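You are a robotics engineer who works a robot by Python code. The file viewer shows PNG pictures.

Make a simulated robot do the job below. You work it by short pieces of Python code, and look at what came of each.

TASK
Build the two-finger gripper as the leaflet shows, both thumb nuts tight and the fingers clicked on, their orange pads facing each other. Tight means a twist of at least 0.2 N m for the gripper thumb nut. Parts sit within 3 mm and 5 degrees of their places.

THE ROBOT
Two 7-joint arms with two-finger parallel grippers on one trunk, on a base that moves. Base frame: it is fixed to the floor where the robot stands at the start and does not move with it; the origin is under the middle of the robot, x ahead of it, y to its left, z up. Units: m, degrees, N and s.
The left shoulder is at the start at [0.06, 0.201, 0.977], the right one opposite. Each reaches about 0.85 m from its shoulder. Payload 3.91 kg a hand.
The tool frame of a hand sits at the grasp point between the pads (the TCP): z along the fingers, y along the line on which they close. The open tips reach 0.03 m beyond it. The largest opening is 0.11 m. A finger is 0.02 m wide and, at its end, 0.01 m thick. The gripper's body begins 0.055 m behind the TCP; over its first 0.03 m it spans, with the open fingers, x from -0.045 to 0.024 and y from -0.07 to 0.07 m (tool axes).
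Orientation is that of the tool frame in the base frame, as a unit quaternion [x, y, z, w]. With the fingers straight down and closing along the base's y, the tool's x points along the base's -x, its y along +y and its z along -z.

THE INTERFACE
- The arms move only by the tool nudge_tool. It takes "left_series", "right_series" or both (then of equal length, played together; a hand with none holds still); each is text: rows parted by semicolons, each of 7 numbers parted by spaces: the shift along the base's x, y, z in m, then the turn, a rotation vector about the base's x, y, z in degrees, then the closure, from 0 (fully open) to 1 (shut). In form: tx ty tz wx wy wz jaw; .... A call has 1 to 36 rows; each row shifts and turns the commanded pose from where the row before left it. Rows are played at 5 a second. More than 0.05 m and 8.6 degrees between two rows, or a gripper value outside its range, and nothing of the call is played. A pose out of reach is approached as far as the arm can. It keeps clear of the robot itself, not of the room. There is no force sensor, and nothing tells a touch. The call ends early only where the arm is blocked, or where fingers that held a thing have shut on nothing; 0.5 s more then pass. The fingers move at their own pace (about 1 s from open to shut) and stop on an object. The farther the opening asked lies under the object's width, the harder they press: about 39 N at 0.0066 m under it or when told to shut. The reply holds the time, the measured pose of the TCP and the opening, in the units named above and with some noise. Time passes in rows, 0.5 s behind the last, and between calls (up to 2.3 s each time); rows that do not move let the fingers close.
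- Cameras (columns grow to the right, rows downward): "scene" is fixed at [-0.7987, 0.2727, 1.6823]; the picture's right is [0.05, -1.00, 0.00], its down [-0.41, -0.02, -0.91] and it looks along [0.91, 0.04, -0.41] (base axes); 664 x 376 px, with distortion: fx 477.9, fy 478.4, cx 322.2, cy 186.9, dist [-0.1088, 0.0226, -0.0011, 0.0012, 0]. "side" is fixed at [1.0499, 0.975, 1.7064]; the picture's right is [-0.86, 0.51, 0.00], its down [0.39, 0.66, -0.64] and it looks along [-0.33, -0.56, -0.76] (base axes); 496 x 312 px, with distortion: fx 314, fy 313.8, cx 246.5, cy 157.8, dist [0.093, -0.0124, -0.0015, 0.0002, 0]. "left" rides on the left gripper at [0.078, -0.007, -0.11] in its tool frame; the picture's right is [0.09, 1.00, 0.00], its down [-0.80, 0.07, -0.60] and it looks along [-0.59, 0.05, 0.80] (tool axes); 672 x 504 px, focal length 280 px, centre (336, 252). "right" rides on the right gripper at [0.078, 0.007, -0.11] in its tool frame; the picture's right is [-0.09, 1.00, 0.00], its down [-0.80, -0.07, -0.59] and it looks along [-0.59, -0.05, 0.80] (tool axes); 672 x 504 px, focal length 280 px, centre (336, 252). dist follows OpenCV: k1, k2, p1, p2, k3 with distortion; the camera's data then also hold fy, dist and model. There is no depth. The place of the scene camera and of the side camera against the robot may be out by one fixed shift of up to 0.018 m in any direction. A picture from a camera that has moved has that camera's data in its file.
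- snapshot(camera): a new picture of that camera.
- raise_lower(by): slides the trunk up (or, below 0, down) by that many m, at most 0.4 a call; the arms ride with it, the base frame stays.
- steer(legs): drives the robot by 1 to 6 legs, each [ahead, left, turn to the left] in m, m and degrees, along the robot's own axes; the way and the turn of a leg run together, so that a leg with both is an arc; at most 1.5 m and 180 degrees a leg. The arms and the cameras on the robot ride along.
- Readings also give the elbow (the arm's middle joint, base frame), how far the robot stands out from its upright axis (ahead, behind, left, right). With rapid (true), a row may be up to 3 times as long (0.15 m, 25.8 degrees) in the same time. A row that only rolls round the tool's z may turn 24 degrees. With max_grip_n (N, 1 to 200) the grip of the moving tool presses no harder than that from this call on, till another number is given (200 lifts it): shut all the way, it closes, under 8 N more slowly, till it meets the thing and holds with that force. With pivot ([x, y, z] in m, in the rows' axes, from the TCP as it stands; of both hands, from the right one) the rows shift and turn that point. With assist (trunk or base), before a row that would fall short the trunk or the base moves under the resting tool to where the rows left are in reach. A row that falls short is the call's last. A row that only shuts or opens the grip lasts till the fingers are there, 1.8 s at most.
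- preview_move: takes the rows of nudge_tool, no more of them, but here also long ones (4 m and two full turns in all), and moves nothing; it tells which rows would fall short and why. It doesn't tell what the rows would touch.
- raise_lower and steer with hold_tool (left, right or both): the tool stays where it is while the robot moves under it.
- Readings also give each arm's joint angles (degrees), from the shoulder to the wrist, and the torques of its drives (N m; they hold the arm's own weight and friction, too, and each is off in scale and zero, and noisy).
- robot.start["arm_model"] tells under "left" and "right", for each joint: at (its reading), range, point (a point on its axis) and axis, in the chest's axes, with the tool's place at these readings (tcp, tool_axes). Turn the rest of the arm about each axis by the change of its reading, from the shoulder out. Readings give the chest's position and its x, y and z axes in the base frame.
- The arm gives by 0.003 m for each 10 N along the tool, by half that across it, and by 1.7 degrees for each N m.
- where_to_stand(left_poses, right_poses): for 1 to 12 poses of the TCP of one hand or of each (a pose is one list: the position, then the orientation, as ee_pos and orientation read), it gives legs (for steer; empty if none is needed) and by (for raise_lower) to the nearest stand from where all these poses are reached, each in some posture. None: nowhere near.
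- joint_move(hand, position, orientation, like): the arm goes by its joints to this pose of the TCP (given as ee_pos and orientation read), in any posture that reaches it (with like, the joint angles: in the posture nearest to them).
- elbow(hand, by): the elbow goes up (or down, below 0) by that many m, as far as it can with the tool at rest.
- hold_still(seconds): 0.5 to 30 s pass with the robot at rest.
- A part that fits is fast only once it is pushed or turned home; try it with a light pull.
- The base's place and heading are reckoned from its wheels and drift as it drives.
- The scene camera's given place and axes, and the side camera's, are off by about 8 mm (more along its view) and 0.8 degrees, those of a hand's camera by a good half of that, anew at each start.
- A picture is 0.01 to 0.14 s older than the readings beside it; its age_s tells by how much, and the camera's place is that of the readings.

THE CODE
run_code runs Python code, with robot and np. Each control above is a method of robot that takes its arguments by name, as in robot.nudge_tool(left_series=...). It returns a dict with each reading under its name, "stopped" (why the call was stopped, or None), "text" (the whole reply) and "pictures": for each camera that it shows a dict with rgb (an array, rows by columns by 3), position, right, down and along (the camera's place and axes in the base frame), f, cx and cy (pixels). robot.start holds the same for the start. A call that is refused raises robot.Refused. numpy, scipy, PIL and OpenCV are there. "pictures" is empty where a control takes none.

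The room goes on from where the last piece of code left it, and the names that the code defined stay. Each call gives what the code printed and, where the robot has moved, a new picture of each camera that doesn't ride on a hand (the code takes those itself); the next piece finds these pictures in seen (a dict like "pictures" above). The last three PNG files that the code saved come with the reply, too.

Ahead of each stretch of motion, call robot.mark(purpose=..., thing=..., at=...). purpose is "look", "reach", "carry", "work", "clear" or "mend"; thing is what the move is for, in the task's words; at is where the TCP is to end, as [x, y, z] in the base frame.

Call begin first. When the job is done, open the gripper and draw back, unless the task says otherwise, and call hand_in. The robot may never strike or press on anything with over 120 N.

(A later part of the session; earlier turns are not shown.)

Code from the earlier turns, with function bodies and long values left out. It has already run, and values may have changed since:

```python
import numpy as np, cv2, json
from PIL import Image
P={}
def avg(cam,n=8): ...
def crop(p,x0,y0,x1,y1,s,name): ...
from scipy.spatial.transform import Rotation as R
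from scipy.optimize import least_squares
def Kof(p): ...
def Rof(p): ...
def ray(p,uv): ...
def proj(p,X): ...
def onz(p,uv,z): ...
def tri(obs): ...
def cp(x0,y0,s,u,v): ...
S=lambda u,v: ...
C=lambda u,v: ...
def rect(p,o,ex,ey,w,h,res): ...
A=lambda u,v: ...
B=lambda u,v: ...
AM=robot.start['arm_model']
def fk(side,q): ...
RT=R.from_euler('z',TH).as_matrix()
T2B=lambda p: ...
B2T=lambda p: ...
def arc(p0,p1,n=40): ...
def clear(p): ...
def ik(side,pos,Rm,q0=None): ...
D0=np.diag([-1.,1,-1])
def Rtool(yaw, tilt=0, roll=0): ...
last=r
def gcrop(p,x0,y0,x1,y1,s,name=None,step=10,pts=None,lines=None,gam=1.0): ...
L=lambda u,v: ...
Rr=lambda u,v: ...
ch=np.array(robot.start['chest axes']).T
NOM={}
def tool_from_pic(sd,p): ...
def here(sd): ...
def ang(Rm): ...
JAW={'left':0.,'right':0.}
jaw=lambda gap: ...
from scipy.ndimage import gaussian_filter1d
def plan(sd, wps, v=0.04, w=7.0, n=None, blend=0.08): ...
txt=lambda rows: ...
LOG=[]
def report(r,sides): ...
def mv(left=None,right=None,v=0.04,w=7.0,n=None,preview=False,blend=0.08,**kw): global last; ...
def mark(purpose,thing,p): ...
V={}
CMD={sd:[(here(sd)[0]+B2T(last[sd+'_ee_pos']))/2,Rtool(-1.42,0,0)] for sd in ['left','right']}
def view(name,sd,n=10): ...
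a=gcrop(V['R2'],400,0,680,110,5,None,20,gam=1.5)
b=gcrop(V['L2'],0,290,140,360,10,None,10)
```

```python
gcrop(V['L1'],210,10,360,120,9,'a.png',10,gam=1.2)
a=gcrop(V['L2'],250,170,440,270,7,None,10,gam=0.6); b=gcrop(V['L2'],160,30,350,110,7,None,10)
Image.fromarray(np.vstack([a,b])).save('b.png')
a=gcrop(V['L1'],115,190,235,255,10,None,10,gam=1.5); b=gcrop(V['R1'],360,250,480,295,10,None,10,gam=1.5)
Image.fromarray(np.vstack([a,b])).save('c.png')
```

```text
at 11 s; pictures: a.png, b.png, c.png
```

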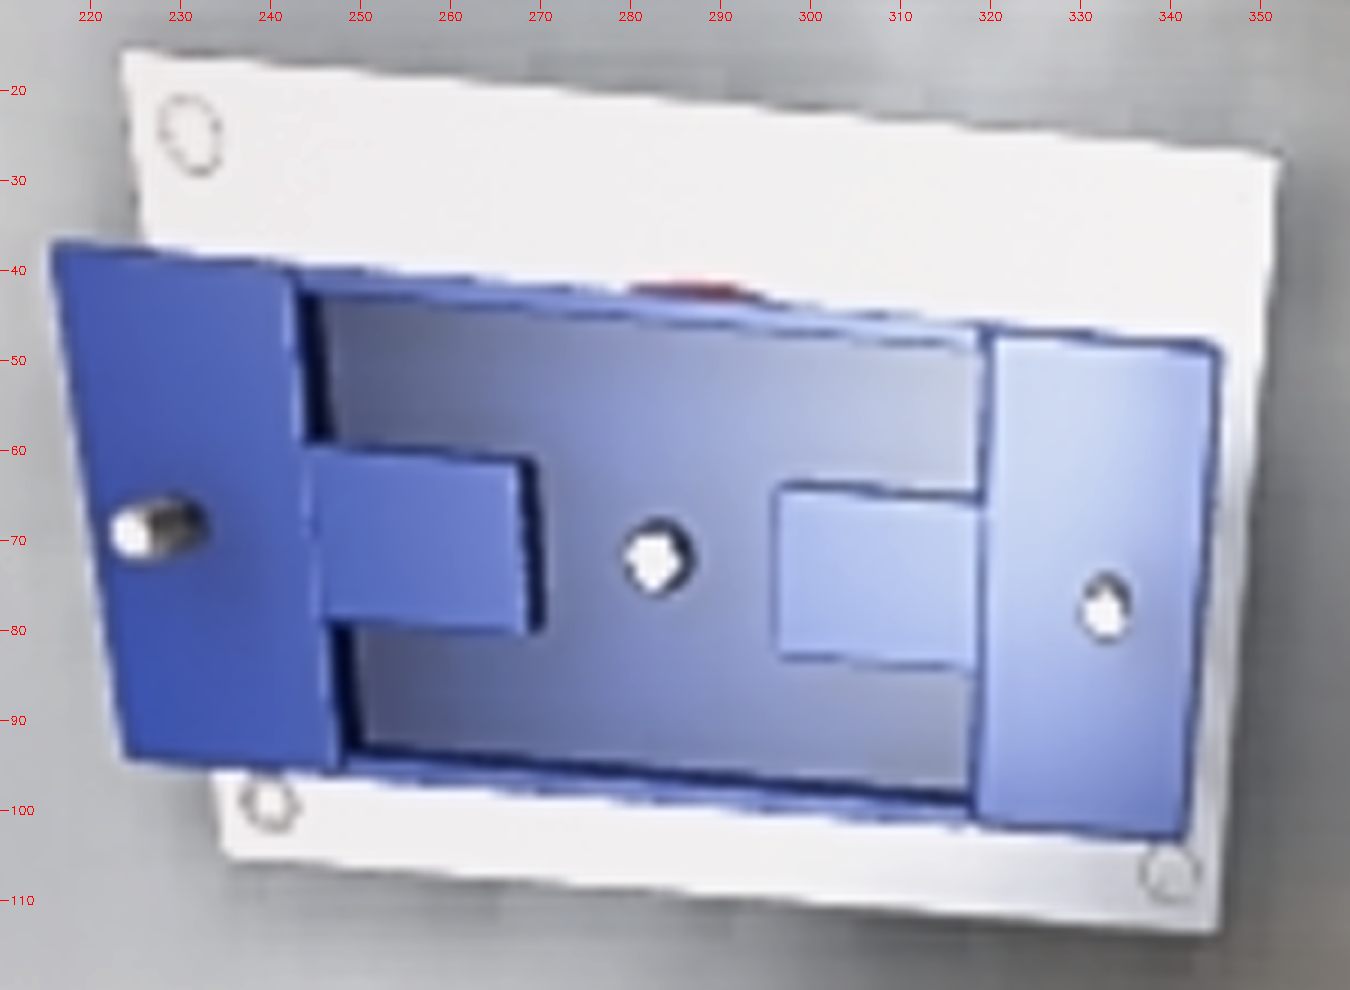

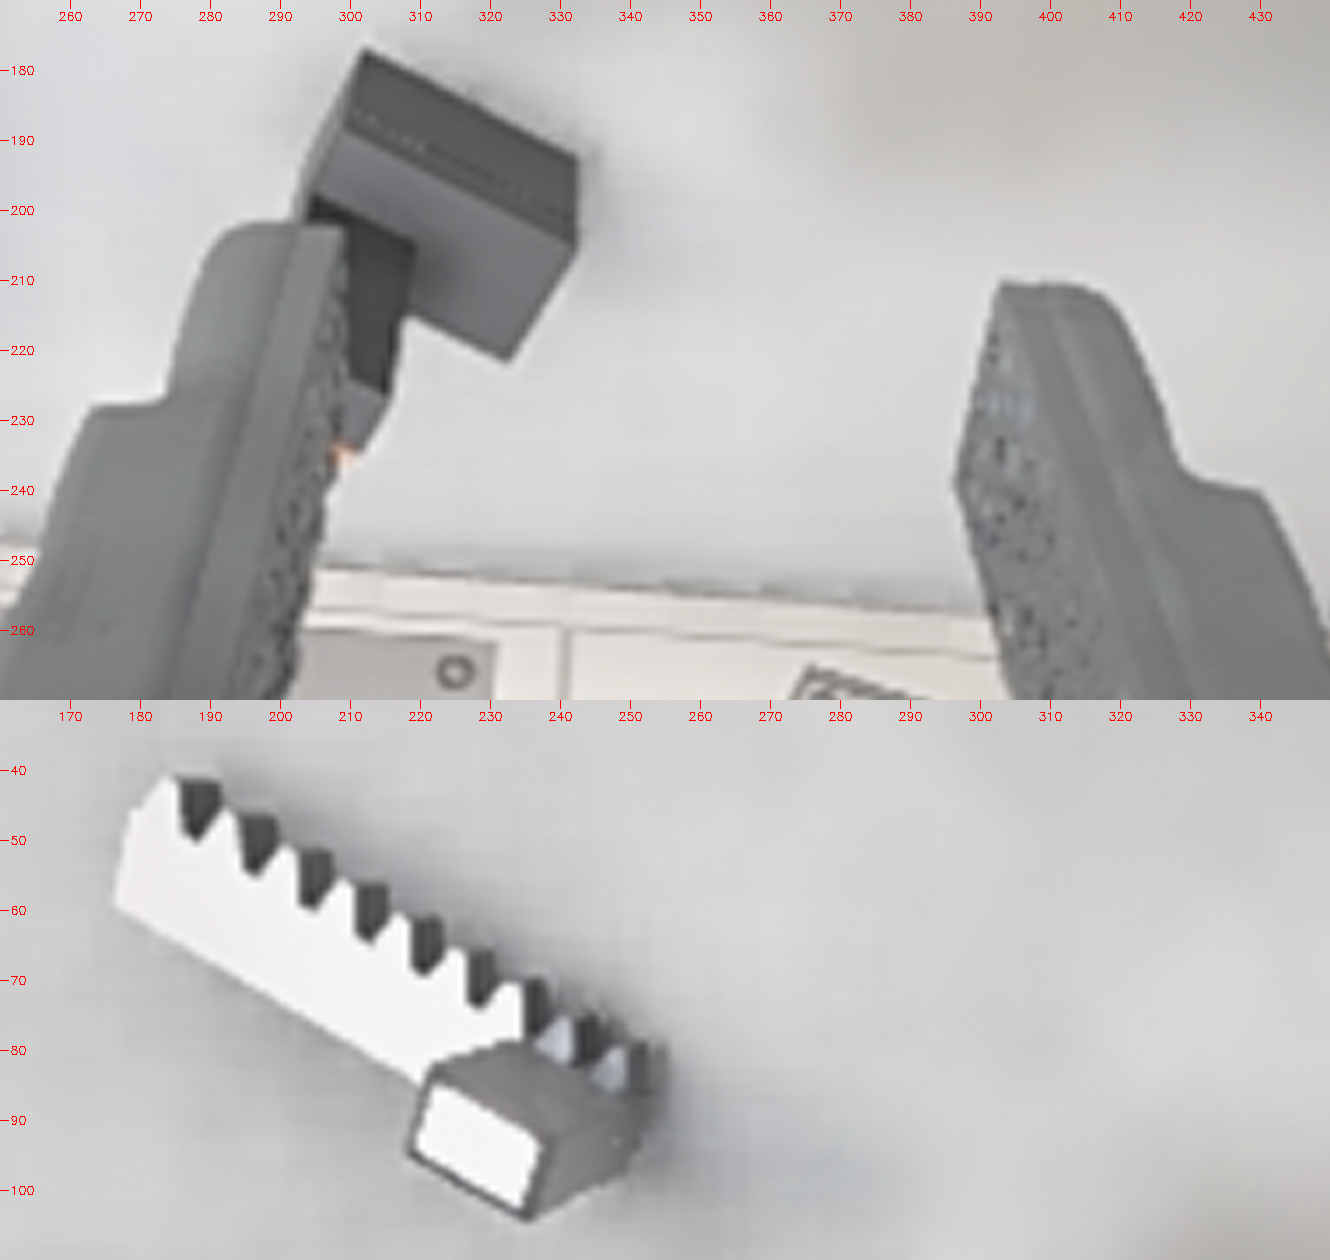

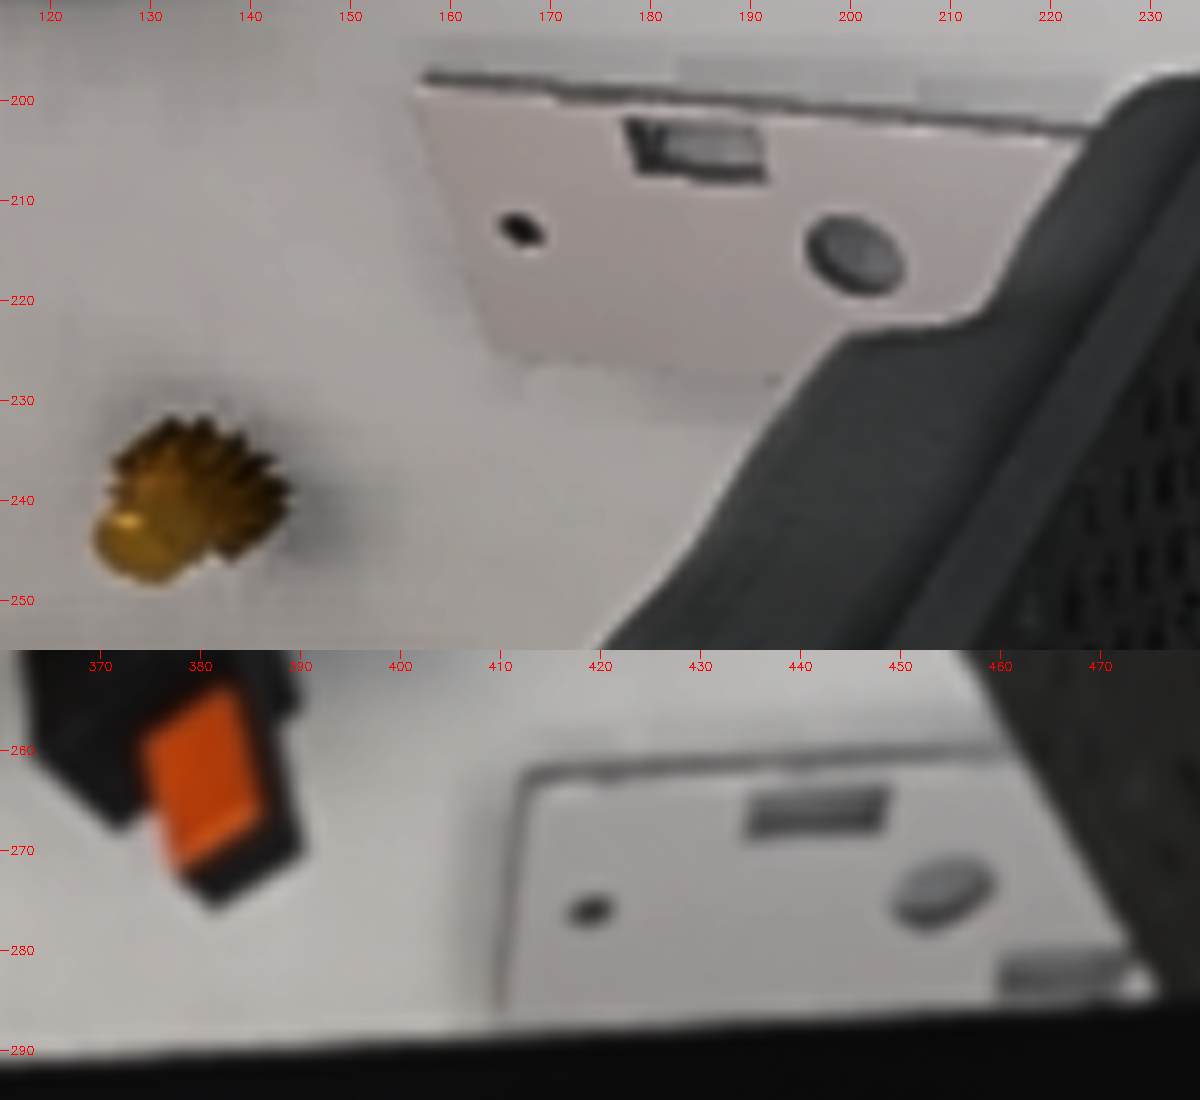

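```python
PAR={};PRI={};OBS=[]
def par(**k):
    for n,(v,s) in k.items(): PAR[n]=float(v);PRI[n]=(float(v),s)
def Rz(a):
    a=np.radians(a);c,s=np.cos(a),np.sin(a);return np.array([[c,-s,0],[s,c,0],[0,0,1.]])
def rv(v): return cv2.Rodrigues(np.radians(np.array(v,float)))[0]
g6=lambda q,n:(np.array([q[n+k] for k in ('_x','_y','_z')]),np.array([q[n+k] for k in ('_a','_b','_c')]))
def par6(n,p,a,sp,sa):
    sp=np.broadcast_to(sp,3);sa=np.broadcast_to(sa,3)
    par(**{n+k:(p[i],sp[i]) for i,k in enumerate(('_x','_y','_z'))},**{n+k:(a[i],sa[i]) for i,k in enumerate(('_a','_b','_c'))})
for sd in ('left','right'): par6(sd,[0,0,0],[0,0,0],3.5,0.5)
def addview(n):
    p=V[n]; sd=p['sd']; r=p['r']
    p['p0']=(p['tp']+B2T(r[sd+'_ee_pos']))*500
    p['R0']=R.from_matrix([p['tR'],RT.T@R.from_quat(r[sd+'_orientation']).as_matrix()]).mean().as_matrix()
    par6(n,[0,0,0],[0,0,0],0.4,0.07); par(**{n+'_g':(r[sd+'_finger_gap']*500,0.5)})
def toolpose(n,q=PAR):
    t,a=g6(q,n); return V[n]['p0']+t, rv(a)@V[n]['R0']
def mount(sd,q=PAR):
    t,a=g6(q,sd); return NOM[sd][1]*1000+t, rv(a)@NOM[sd][0]
def campose(n,q=PAR):
    p,Rm=toolpose(n,q); t,Rn=mount(V[n]['sd'],q); return p+Rm@t, Rm@Rn
HELD=set()
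def objpose(o,n=None,q=PAR):
    if o=='tool': return toolpose(n,q)
    t,a=g6(q,o); Ro=rv([a[0],a[1],0])@Rz(a[2])
    if o in HELD:
        p,Rm=toolpose(n,q); return p+Rm@D0@t, Rm@D0@Ro
    return t,Ro
def pj(n,X,q=PAR):
    c,Rc=campose(n,q); Y=(np.atleast_2d(X)-c)@Rc; return Y[:,:2]/Y[:,2:]*280+[335.5,251.5]
def bp(n,uv,z):
    c,Rc=campose(n); d=Rc@np.array([(uv[0]-335.5)/280,(uv[1]-251.5)/280,1]); return c+d*(z-c[2])/d[2]
def obs(n,o,cr,items,s=0.4):
    ex=[e for e,_,_ in items]; uv=np.array([(cr[0]+u/cr[2],cr[1]+v/cr[2]) for _,u,v in items])
    OBS.append(dict(n=n,o=o,ex=ex,code=compile('['+','.join('('+e+')' for e in ex)+']','e','eval'),uv=uv,s=s))
def ores(b,q):
    q['g']=q[b['n']+'_g']
    X=b['fn'](q)[b['idx']] if 'fn' in b else np.array(eval(b['code'],{},q),float)
    t,Ro=objpose(b['o'],b['n'],q); d=pj(b['n'],X@Ro.T+t,q)-b['uv']
    return (d*b['nrm']).sum(1) if 'nrm' in b else d
EXTRA=[]
def solve(free=None,show=(),sel=None):
    names=[k for k in PRI if PRI[k][1]>0 and (free is None or any(k==f or k.startswith(f+'_') for f in free))]
    x0=np.array([PAR[k] for k in names]); m=np.array([PRI[k][0] for k in names]); s=np.array([PRI[k][1] for k in names])
    B=[b for b in OBS if sel is None or sel(b)]
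    def blk(b,q):
        r=ores(b,q).ravel()/b['s']; return np.sign(r)*np.sqrt(2*2.25*(np.sqrt(1+r*r/2.25)-1))
    def f(x):
        q=dict(PAR);q.update(zip(names,x))
        return np.concatenate([blk(b,q) for b in B]+[(x-m)/s,[eval(e,{},q) for e in EXTRA]])
    so=least_squares(f,x0,x_scale=np.minimum(s,1),method='lm' ,max_nfev=30*len(x0),ftol=1e-6) ; PAR.update(zip(names,so.x))
    sg=dict(zip(names,np.sqrt(np.diag(np.linalg.inv(so.jac.T@so.jac)))))
    print('chi2',round(2*so.cost,1),'n',len(so.fun)-len(x0))
    for f_ in show: print(' '.join(f'{k}={PAR[k]:.2f}({sg.get(k,0):.2f})' for k in PRI if k==f_ or k.startswith(f_+'_')))
def resid(th=1.0,sel=None):
    for b in OBS:
        if sel and not sel(b): continue
        r=ores(b,dict(PAR))
        if 'nrm' in b: print(b['n'],b['o'],'edges',len(r),'rms',r.std().round(2)); continue
        for e,x in zip(b['ex'],r):
            if np.abs(x).max()>th: print(b['n'],b['o'],e,x.round(1))
for n in V: addview(n)
par(t_fx=(10,0.5),t_fz=(30,0.5),t_sx=(22,10),t_sz=(-62,10),t_1=(24,10),t_2=(44,10))
for n in ('L1','R1'): par(**{n+'_g':(55,0.2)})
tips=['t_fx,-g,t_fz','-t_fx,-g,t_fz','t_fx,g,t_fz','-t_fx,g,t_fz']; scr=['t_sx,-t_2,t_sz','t_sx,-t_1,t_sz','t_sx,t_1,t_sz','t_sx,t_2,t_sz']
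Z=lambda e,p:[(a,*b) for a,b in zip(e,p)]
obs('L1','tool',(140,185,3.6),Z(tips+scr,[(381,50),(393,156),(1091,107),(1058,203),(157,464),(450,479),(1132,519),(1399,534)]))
obs('R1','tool',(110,170,3.2),Z(tips+scr,[(383,102),(413,197),(1067,54),(1052,157),(56,508),(337,494),(1061,458),(1377,441)]))
obs('R2','tool',(250,120,7),Z(tips,[(253,542),(296,757),(934,494),(925,725)]))
obs('L2','tool',(250,170,7),Z([tips[0],tips[2],tips[3]],[(343,226),(1001,282),(953,484)]))
par6('B',[190,505,920],[0,0,0],20,[0.05,0.05,5])
par(b_L=(75,5),b_W=(31,5),b_pL=(44,5),b_pW=(27.5,5),b_iW=(10.5,5),b_iL=(17,5),b_D=(12,5),b_s=(58,5),b_sH=(20,5),b_pin=(0,5),b_qL=(80,5),b_qW=(50,5),b_qz=(-65,15),b_kL=(72,5),b_kW=(42,5),b_kz=(-64,15),b_H=(36,10))
obs('L2','B',(0,100,6),[('-b_kW,-b_kL,b_kz',295,163),('-b_kW,b_kL,b_kz',1271,256),('b_kW,b_kL,b_kz',1346,721),('-b_qW,-b_qL,b_qz',212,96),('-b_qW,b_qL,b_qz',1320,201),('b_qW,b_qL,b_qz',1397,761),('-b_W,b_L,0',1124,499),('b_W,b_L,0',1200,851),('b_W,-b_L,0',178,773),('-b_W,-b_L,-b_H',208,301),('-b_W,b_L,-b_H',1240,392),('b_W,b_L,-b_H',1295,717),('-b_pW,-b_pL,0',199,441),('-b_iW,-b_pL,0',259,551),('-b_iW,-b_iL,0',470,570),('b_iW,-b_iL,0',527,696),('b_iW,-b_pL,0',333,683),('b_pW,-b_pL,0',385,775),('b_pW,b_pL,0',990,821),('-b_iW,b_pL,0',923,607),('-b_iW,b_iL,0',724,591),('b_iW,-b_iL,-b_D',584,654),('-b_iW,-b_iL,-b_D',532,536),('-b_iW,b_iL,-b_D',776,556)])
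obs('L2','B',(0,100,6),[('0,0,b_pin',634,633),('0,b_s,b_sH',993,762),('0,-b_s,b_sH',17,682)],0.7)
obs('L1','B',(210,10,9),[('-b_kW,-b_kL,b_kz',191,135),('b_kW,-b_kL,b_kz',269,803),('b_kW,b_kL,b_kz',1169,873),('-b_qW,-b_qL,b_qz',121,50),('-b_qW,b_qL,b_qz',1279,157),('b_qW,b_qL,b_qz',1217,932),('b_qW,-b_qL,b_qz',223,856),('-b_W,-b_L,0',50,240),('-b_W,b_L,0',1222,344),('b_W,b_L,0',1185,842),('b_W,-b_L,0',123,759),('-b_iW,-b_iL,0',519,462),('b_iW,-b_iL,0',527,635),('-b_iW,b_iL,0',776,486),('b_iW,b_iL,0',777,657),('0,0,b_pin',652,560),('0,b_s,b_sH',1104,613),('0,-b_s,b_sH',133,534)])
obs('R1','B',(400,0,5),[('-b_kW,-b_kL,b_kz',936,378),('b_kW,-b_kL,b_kz',793,762),('-b_qW,-b_qL,b_qz',905,336),('b_qW,-b_qL,b_qz',743,797),('-b_W,-b_L,0',1139,491),('b_W,-b_L,0',1003,787),('-b_W,-b_L,-b_H',984,463),('b_W,-b_L,-b_H',876,733),('0,-b_s,b_sH',1231,669),('-b_iW,-b_pL,0',1252,582),('b_pW,-b_pL,0',1163,759)])
par6('C',[430,335,855],[0,0,0],20,[0.05,0.05,5])
par(c_L=(75,3),c_W=(31,3),c_s0=(18,5),c_s1=(42,5),c_t0=(16,5),c_t1=(28,5),c_T=(4,2))
obs('R2','C',(400,0,5),[('0,-b_s,0',243,195),('c_t0,c_s0,0',820,301),('c_t0,c_s1,0',1022,289),('c_t1,c_s1,0',956,398),('c_t1,c_s0,0',772,408),('c_W,-c_L,0',90,468),('0,b_s,0',1322,129)])
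obs('L2','C',(0,235,10),[('0,-b_s,0',336,849),('0,b_s,0',1191,911),('0,0,0',767,877),('-c_t1,-c_s1,0',425,744),('-c_t0,-c_s0,0',637,807),('c_t0,c_s0,0',897,945),('c_t1,c_s1,0',1083,1000),('-c_W,-c_L,0',143,711),('c_W,-c_L,0',345,961),('-c_W,-c_L,-c_T',183,676),('-c_W,c_L,-c_T',1243,757)],0.5)
obs('L1','C',(115,190,10),[('0,-b_s,0',521,230),('0,0,0',854,255),('-c_t1,-c_s1,0',622,117),('-c_t0,-c_s0,0',770,184)])
obs('R1','C',(360,185,10),[('0,-b_s,0',591,911),('0,0,0',943,893),('-c_t1,-c_s0,0',892,785),('-c_t0,-c_s1,0',744,842)])
par6('G',[485,202,850],[0,0,0],20,[0,0,20]); par(g_H=(28,5))
obs('R2','G',(250,120,7),[('0,0,g_H',507,322)]); obs('L1','G',(115,190,10),[('0,0,g_H',141,548)],0.6)
EXTRA.append('(G_z-(C_z-c_T))/0.05')
solve(show=['left','right','t','B','b','C','c','G','g','L1','L2','R1','R2']); resid(0.8)
```

```text
chi2 94.2 n 215
left_x=2.67(0.31) left_y=-4.48(0.25) left_z=-0.08(0.64) left_a=0.23(0.07) left_b=0.07(0.08) left_c=0.27(0.07)
right_x=-7.12(0.30) right_y=-0.81(0.17) right_z=7.24(0.63) right_a=0.26(0.06) right_b=-0.12(0.10) right_c=-0.48(0.06)
t_fx=9.40(0.08) t_fz=29.85(0.49) t_sx=22.71(0.69) t_sz=-62.14(0.79) t_1=24.98(0.33) t_2=45.51(0.59)
B_x=189.30(0.40) B_y=499.26(0.31) B_z=917.24(0.77) B_a=-0.02(0.05) B_b=-0.01(0.05) B_c=-0.63(0.08)
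b_L=71.53(0.15) b_W=27.50(0.11) b_pL=41.92(0.15) b_pW=24.53(0.18) b_iW=9.33(0.10) b_iL=16.22(0.12) b_D=11.56(0.29) b_s=58.89(0.16) b_sH=21.12(0.33) b_pin=-2.34(0.71) b_qL=79.36(0.19) b_qW=49.29(0.15) b_qz=-63.00(0.32) b_kL=70.96(0.18) b_kW=41.00(0.15) b_kz=-61.81(0.31) b_H=39.27(0.29)
C_x=424.25(0.60) C_y=328.44(0.37) C_z=853.27(0.89) C_a=0.01(0.05) C_b=-0.00(0.05) C_c=-1.93(0.14)
c_L=71.22(0.27) c_W=27.66(0.27) c_s0=12.56(0.21) c_s1=35.45(0.22) c_t0=13.76(0.17) c_t1=25.17(0.19) c_T=6.15(0.50)
G_x=483.55(1.29) G_y=191.26(0.55) G_z=847.12(1.01) G_a=0.00(0.00) G_b=0.00(0.00) G_c=0.00(20.00)
g_H=26.03(1.69)
L1_x=-0.27(0.32) L1_y=-0.07(0.33) L1_z=0.17(0.35) L1_a=-0.04(0.06) L1_b=0.03(0.06) L1_c=-0.02(0.05) L1_g=55.06(0.16)
L2_x=0.03(0.33) L2_y=0.02(0.35) L2_z=0.20(0.34) L2_a=-0.00(0.06) L2_b=-0.03(0.06) L2_c=0.00(0.05) L2_g=26.14(0.15)
R1_x=0.20(0.35) R1_y=0.09(0.36) R1_z=-0.10(0.36) R1_a=0.01(0.06) R1_b=0.00(0.06) R1_c=-0.02(0.06) R1_g=55.02(0.16)
R2_x=0.04(0.36) R2_y=-0.03(0.35) R2_z=-0.26(0.37) R2_a=-0.03(0.07) R2_b=-0.00(0.07) R2_c=-0.01(0.07) R2_g=24.90(0.13)
R2 tool -t_fx,g,t_fz [ 0.3 -0.9]
L2 tool -t_fx,g,t_fz [ 0.2 -0.9]
L2 B 0,-b_s,b_sH [-0.9  0.2]
at 11 s; pictures: none, as the robot has not moved
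```

```python
par6('K2',[106,604,847],[0,0,-25],20,[0,0,10]); par6('K1',[78,245,847],[0,0,155],20,[0,0,10])
par(k_w=(4,2),k_l=(48,5),k_h=(11,1),k_H=(36,5),k_a=(3,2),k_b=(5,2),k_tip=(-9,3),k_root=(-5,3),k_y0=(2,4),k_p=(5.6,1))
EXTRA+=['(K1_z-G_z)/0.05','(K2_z-G_z)/0.05']
it=[('k_w,-k_l,k_h',115,905),('-k_a,-k_b,k_H',433,1083),('-k_a,k_b,k_H',543,1146),('k_a,k_b,k_H',526,1209),('k_a,-k_b,k_H',414,1149)]
it+=[(f'k_tip,k_y0-{8-i}*k_p,k_h',*p) for i,p in enumerate([(170,777),(227,811),(284,847),(342,880),(398,915),(455,949),(510,984),(563,1017),(619,1048)])]
it+=[(f'k_root,k_y0-{7.5-i}*k_p,k_h',*p) for i,p in enumerate([(195,841),(254,877),(312,910),(367,944),(423,976),(478,1009)])]
it+=[(f'k_tip,k_y0-{7-i}*k_p,0',*p) for i,p in enumerate([(226,785),(281,818),(337,852),(393,887),(446,920)])]
obs('L2','K2',(160,-70,7),it,0.6)
it=[('k_w,-k_l,k_h',329,123),('-k_a,-k_b,k_H',143,88),('-k_a,k_b,k_H',85,66),('k_a,k_b,k_H',105,24),('k_a,-k_b,k_H',162,45)]
it+=[(f'k_tip,k_y0-{8-i}*k_p,k_h',*p) for i,p in enumerate([(279,211),(250,200),(222,190),(194,180),(165,171),(136,161),(108,150),(78,141),(47,130)])]
obs('R1','K1',(400,0,5),it,0.6)
solve(free=['K1','K2','k'],show=['K1','K2','k'],sel=lambda b:b['o'] in('K1','K2')); resid(0.9,lambda b:b['o'] in('K1','K2'))
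def circ(r,z,c=(0,0),n=48): 
    a=np.linspace(0,2*np.pi,n+1); return np.c_[c[0]+r*np.cos(a),c[1]+r*np.sin(a),np.full(n+1,z)]
def box(x0,x1,y0,y1,z0,z1):
    c=[(x0,y0),(x1,y0),(x1,y1),(x0,y1),(x0,y0)]
    return [np.array([(*p,z) for p in c]) for z in (z0,z1)]+[np.array([(*p,z0),(*p,z1)]) for p in c[:4]]
def wl(n,o,ls):
    t,Ro=objpose(o,n); return [pj(n,np.array(l,float)@Ro.T+t) for l in ls]
def rackw(q=PAR):
    pr=[(q['k_w'],-q['k_l'])]
    for i in range(8,-1,-1): pr+=[(q['k_root'],q['k_y0']-(i+.5)*q['k_p']),(q['k_tip'],q['k_y0']-i*q['k_p'])]
    pr+=[(q['k_root'],q['k_y0']+.5*q['k_p']),(q['k_w'],q['k_y0']+.5*q['k_p']),pr[0]]
    return [np.array([(*p,q['k_h']) for p in pr])]+box(-q['k_a'],q['k_a'],-q['k_b'],q['k_b'],q['k_h'],q['k_H'])
def topview(n,cx,cy,z,hx,hy,s,gam=1):
    xs,ys=np.meshgrid(cx+hx-np.arange(int(2*hx*s))/s,cy+hy-np.arange(int(2*hy*s))/s,indexing='ij')
    uv=pj(n,np.c_[xs.ravel(),ys.ravel(),np.full(xs.size,z)]).astype(np.float32)
    c=cv2.remap(V[n]['rgb'],uv[:,0].reshape(xs.shape),uv[:,1].reshape(xs.shape),cv2.INTER_CUBIC)
    return (255*(c/255.)**gam).astype(np.uint8)
a=gcrop(V['L2'],165,30,265,110,10,lines=wl('L2','K2',rackw())); b=gcrop(V['R1'],390,0,490,50,10,lines=wl('R1','K1',rackw()))
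Image.fromarray(np.vstack([a,b])).save('a.png')
a=gcrop(V['R2'],298,122,348,180,14,lines=wl('R2','G',[circ(7,PAR['g_H']),circ(12.6,0),circ(12.6,11)]));b=gcrop(V['R2'],298,122,348,180,14)
Image.fromarray(np.hstack([a,b])).save('b.png')
```

```text
chi2 194.1 n 81
K1_x=76.76(0.27) K1_y=243.36(0.70) K1_z=847.12(0.05) K1_a=0.00(0.00) K1_b=0.00(0.00) K1_c=159.32(0.45)
K2_x=103.82(0.36) K2_y=600.77(0.82) K2_z=847.12(0.05) K2_a=0.00(0.00) K2_b=0.00(0.00) K2_c=-24.87(0.44)
k_w=5.02(0.66) k_l=50.28(0.72) k_h=5.93(0.83) k_H=36.72(2.63) k_a=3.25(0.16) k_b=5.86(0.18) k_tip=-10.09(0.55) k_root=-5.08(0.61) k_y0=3.57(0.62) k_p=6.41(0.05)
L2 K2 k_root,k_y0-7.5*k_p,k_h [-1.2 -0.1]
L2 K2 k_root,k_y0-6.5*k_p,k_h [-1.3 -0.3]
L2 K2 k_root,k_y0-5.5*k_p,k_h [-1.3 -0.2]
L2 K2 k_root,k_y0-4.5*k_p,k_h [-1.1 -0.2]
L2 K2 k_root,k_y0-3.5*k_p,k_h [-1.2 -0.1]
L2 K2 k_root,k_y0-2.5*k_p,k_h [-1.2 -0.2]
L2 K2 k_tip,k_y0-7*k_p,0 [3.2 3.5]
L2 K2 k_tip,k_y0-6*k_p,0 [3.5 3.7]
L2 K2 k_tip,k_y0-5*k_p,0 [3.5 3.7]
L2 K2 k_tip,k_y0-4*k_p,0 [3.4 3.4]
L2 K2 k_tip,k_y0-3*k_p,0 [3.6 3.4]
at 11 s; pictures: a.png, b.png
```

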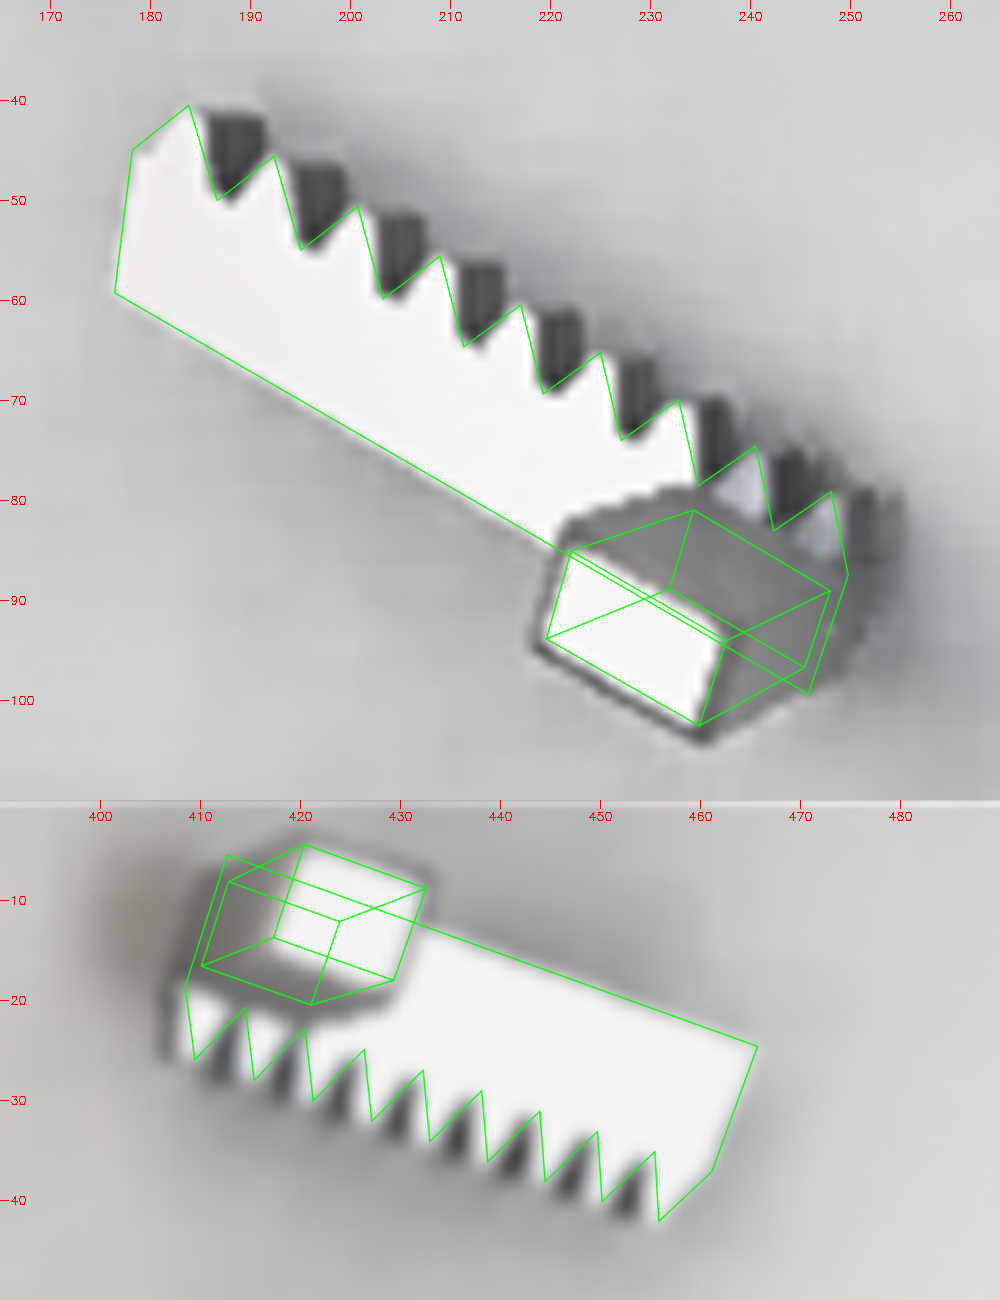

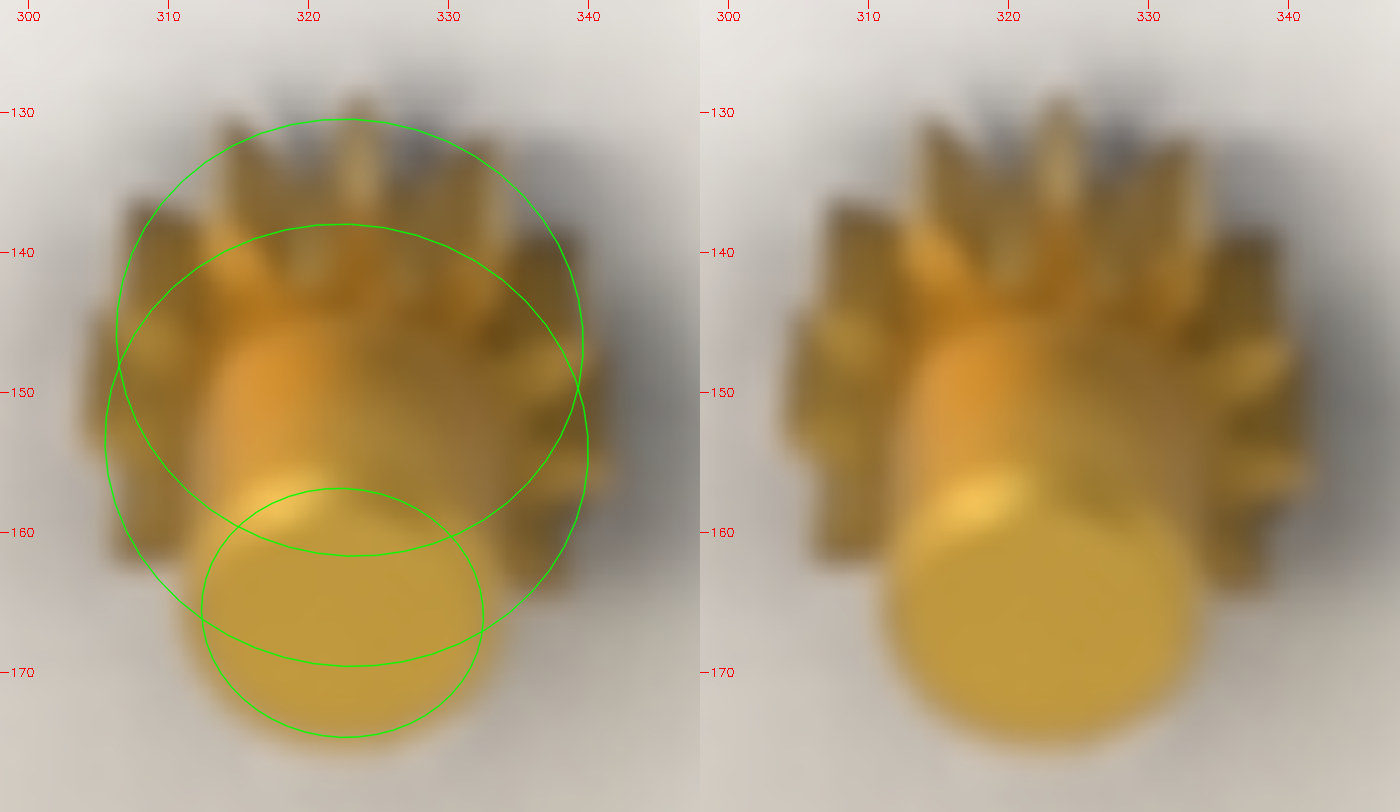

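```python
OBS[:]=[b for b in OBS if b['o']!='K2']
it=[('k_w,-k_l,k_h',115,905),('-k_a,-k_b,k_H',433,1083),('-k_a,k_b,k_H',543,1146),('k_a,k_b,k_H',526,1209),('k_a,-k_b,k_H',414,1149)]
it+=[(f'k_tip,k_y0-{8-i}*k_p,k_h',*p) for i,p in enumerate([(170,777),(227,811),(284,847),(342,880),(398,915),(455,949),(510,984),(563,1017),(619,1048)])]
it+=[(f'k_root,k_y0-{7.5-i}*k_p,k_h',*p) for i,p in enumerate([(195,841),(254,877),(312,910),(367,944),(423,976),(478,1009)])]
it+=[(f'k_tip,k_y0-{8-i}*k_p+0.7,0',*p) for i,p in enumerate([(220,781),(276,814),(332,849),(388,884),(442,917)])]
obs('L2','K2',(160,-70,7),it,0.6)
par(g_R=(14,0.3),g_h=(11,1),k_p=(6.283,0.02))
obs('R2','G',(248,122,14),[(f'g_R*{np.cos(np.radians(a)):.4f},g_R*{np.sin(np.radians(a)):.4f},{z}',u,v) for a,z,u,v in [(180,0,1061,97),(210,0,930,118),(240,0,830,205),(150,0,1192,137),(120,0,1276,235),(90,'g_h',1308,473),(270,'g_h',785,430)]],0.6)
solve(show=['left','right','t','B','b','K1','K2','k','G','g']); resid(0.9)
```

```text
chi2 119.7 n 309
left_x=2.65(0.31) left_y=-4.48(0.24) left_z=-0.10(0.64) left_a=0.23(0.07) left_b=0.08(0.08) left_c=0.27(0.07)
right_x=-7.14(0.30) right_y=-0.81(0.17) right_z=7.22(0.63) right_a=0.26(0.06) right_b=-0.12(0.10) right_c=-0.48(0.06)
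t_fx=9.40(0.08) t_fz=29.85(0.49) t_sx=22.70(0.68) t_sz=-62.15(0.79) t_1=24.98(0.32) t_2=45.51(0.58)
B_x=189.28(0.40) B_y=499.23(0.31) B_z=917.20(0.77) B_a=-0.02(0.05) B_b=-0.00(0.05) B_c=-0.63(0.08)
b_L=71.54(0.15) b_W=27.50(0.10) b_pL=41.92(0.15) b_pW=24.53(0.18) b_iW=9.33(0.10) b_iL=16.22(0.12) b_D=11.56(0.29) b_s=58.90(0.16) b_sH=21.12(0.33) b_pin=-2.34(0.71) b_qL=79.38(0.19) b_qW=49.30(0.15) b_qz=-63.00(0.32) b_kL=70.98(0.18) b_kW=41.01(0.15) b_kz=-61.81(0.31) b_H=39.27(0.29)
K1_x=76.92(0.51) K1_y=243.03(0.79) K1_z=847.00(0.97) K1_a=0.00(0.00) K1_b=0.00(0.00) K1_c=159.44(0.46)
K2_x=103.50(0.53) K2_y=601.53(0.87) K2_z=847.00(0.97) K2_a=0.00(0.00) K2_b=0.00(0.00) K2_c=-25.05(0.39)
k_w=4.50(0.65) k_l=48.87(0.70) k_h=11.10(0.57) k_H=38.91(2.54) k_a=3.23(0.16) k_b=5.81(0.18) k_tip=-10.32(0.54) k_root=-5.69(0.59) k_y0=4.24(0.59) k_p=6.28(0.02)
G_x=483.40(0.73) G_y=191.21(0.44) G_z=847.00(0.97) G_a=0.00(0.00) G_b=0.00(0.00) G_c=-9.46(0.82)
g_H=26.34(0.59) g_R=13.75(0.18) g_h=11.00(0.60)
R2 tool -t_fx,g,t_fz [ 0.3 -0.9]
R1 K1 -k_a,-k_b,k_H [0.9 0.4]
at 11 s; pictures: none, as the robot has not moved
```

```python
mark('reach','pinion',[0.478,0.1912,0.892])
r=mv(right=[([0.4784,0.1909,0.8912],Rtool(0,13),jaw(0.034))],v=0.02)
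view('R3','right');addview('R3')
def gearw(q=PAR):
    pr=[]
    for i in range(12):
        for da,rr in [(-10,9.5),(-2.5,14),(2.5,14),(10,9.5)]: pr.append((rr*np.cos(np.radians(30*i+da)),rr*np.sin(np.radians(30*i+da))))
    pr.append(pr[0]); return [circ(8,q['g_H']-0.7)]+[np.array([(*p,z) for p in pr]) for z in (0,)]
a=gcrop(V['R3'],285,160,385,260,7,lines=wl('R3','G',gearw()));b=gcrop(V['R3'],285,160,385,260,7)
Image.fromarray(np.hstack([a,b])).save('b.png')
```

```text
right t 12.5 stop None 
  at [0.4789 0.192  0.894 ] [-0.15 12.88 -0.03] err mm [0.5  1.06 2.76] read-at [-0.7 -0.8 -1.8] gap 0.035 
  q [-4.1, 65.9, 2.1, 44.1, -25.8, 60.5, 12.1] tau [-6.03, -20.11, 1.47, -6.32, -0.04, -0.27, -0.04] chest z 1.0482
at 12 s; pictures: scene, side, b.png
```

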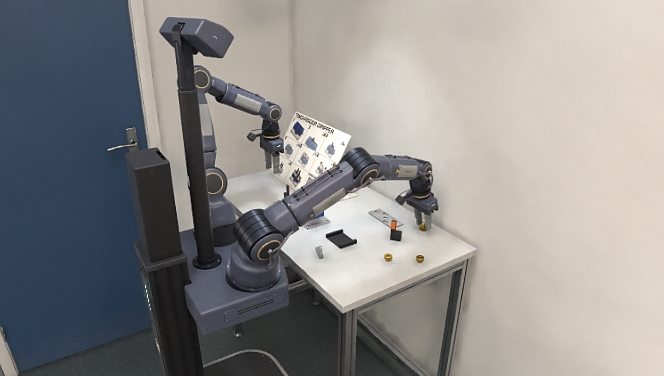

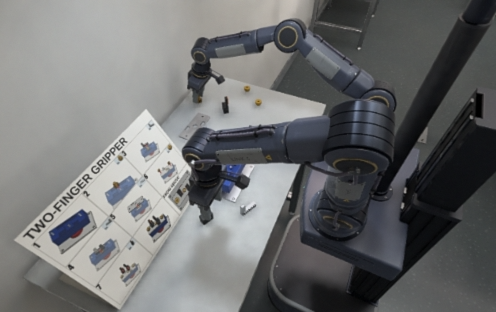

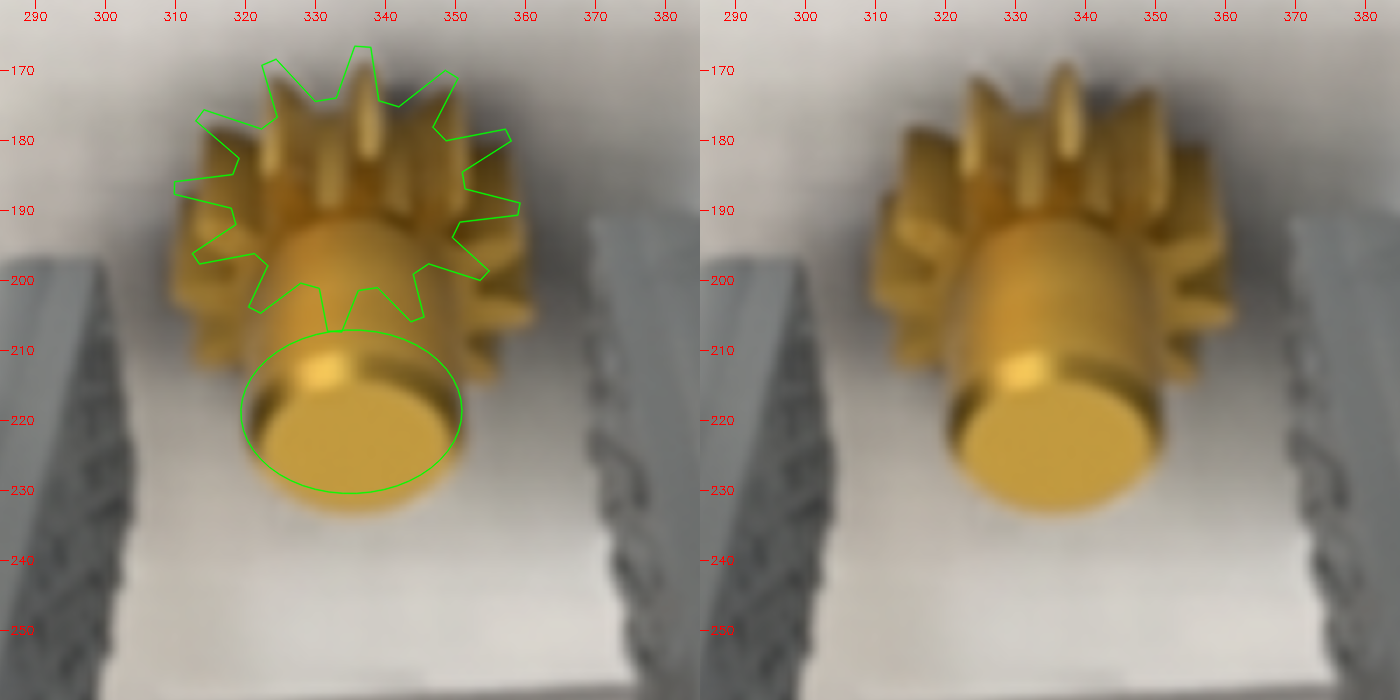

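```python
gp=lambda a,z:f'g_R*{np.cos(np.radians(a)):.4f},g_R*{np.sin(np.radians(a)):.4f},{z}'
obs('R3','G',(185,160,7),[(gp(a,z),u,v) for a,z,u,v in [(180,0,1065,61),(210,0,974,76),(240,0,907,130),(150,0,1151,89),(120,0,1209,149),(90,'g_h',1233,317),(270,'g_h',869,296),(180,'g_h',1069,159),(210,'g_h',968,174)]]+[('0,0,g_H',1056,448)],0.4)
def addview(n):
    p=V[n]; sd=p['sd']; r=p['r']
    p['p0']=(p['tp']+B2T(r[sd+'_ee_pos']))*500
    p['R0']=R.from_matrix([p['tR'],RT.T@R.from_quat(r[sd+'_orientation']).as_matrix()]).mean().as_matrix()
    par6(n,[0,0,0],[0,0,0],0.5,0.07); par(**{n+'_g':(r[sd+'_finger_gap']*500,0.5)})
for n in V:
    for k in 'xyz': PRI[n+'_'+k]=(0,0.5)
def grip(sd,j,**kw):
    global last
    r=robot.nudge_tool(**{sd+'_series':f'0 0 0 0 0 0 {j:.4f}'},**kw); JAW[sd]=j; last=r; report(r,[sd]); return r
def look(n,sd,k=10): view(n,sd,k); addview(n); return V[n]
r=grip('right',1.0)
look('R4','right')
if 0.011<r['right_finger_gap']<0.019:
    mark('carry','pinion',[0.1838,0.4984,0.972])
    r=mv(right=[([0.46,0.20,1.0],None,None),([0.1838,0.4984,1.02],Rtool(9,13),None),([0.1838,0.4984,0.972],None,None)],blend=0.06)
    look('R5','right');look('L3','left')
    gcrop(V['R5'],180,100,490,300,4.5,'a.png',20,gam=0.8)
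    gcrop(V['L3'],0,100,240,260,6,'b.png',20,gam=0.7)
    Image.fromarray(np.hstack([gcrop(V[n],285,160,385,260,7) for n in ('R4','R5')])).save('c.png')
```

```text
right t 13.2 stop None 
  at [0.4785 0.1914 0.8942] [-0.23 12.9  -0.21] err mm [0.11 0.5  3.02] read-at [-0.8 -0.3 -1.5] gap 0.0146 
  q [-4.1, 65.8, 2.0, 44.1, -25.8, 60.6, 12.1] tau [-5.82, -19.07, 1.3, -4.93, 0.06, -0.11, 0.02] chest z 1.0482
right t 16.9 stop None 
  at [0.1827 0.5004 0.9734] [ 8.8  12.77 -0.2 ] err mm [-1.07  2.04  1.38] read-at [ 0.4 -0.1 -0.2] gap 0.0146 
  q [-46.6, 47.0, 4.9, 89.5, -31.2, 53.6, 58.7] tau [-3.42, -14.44, 1.41, -5.75, -0.26, -0.2, 0.03] chest z 1.0475
at 17 s; pictures: scene, side, a.png, b.png, c.png
```

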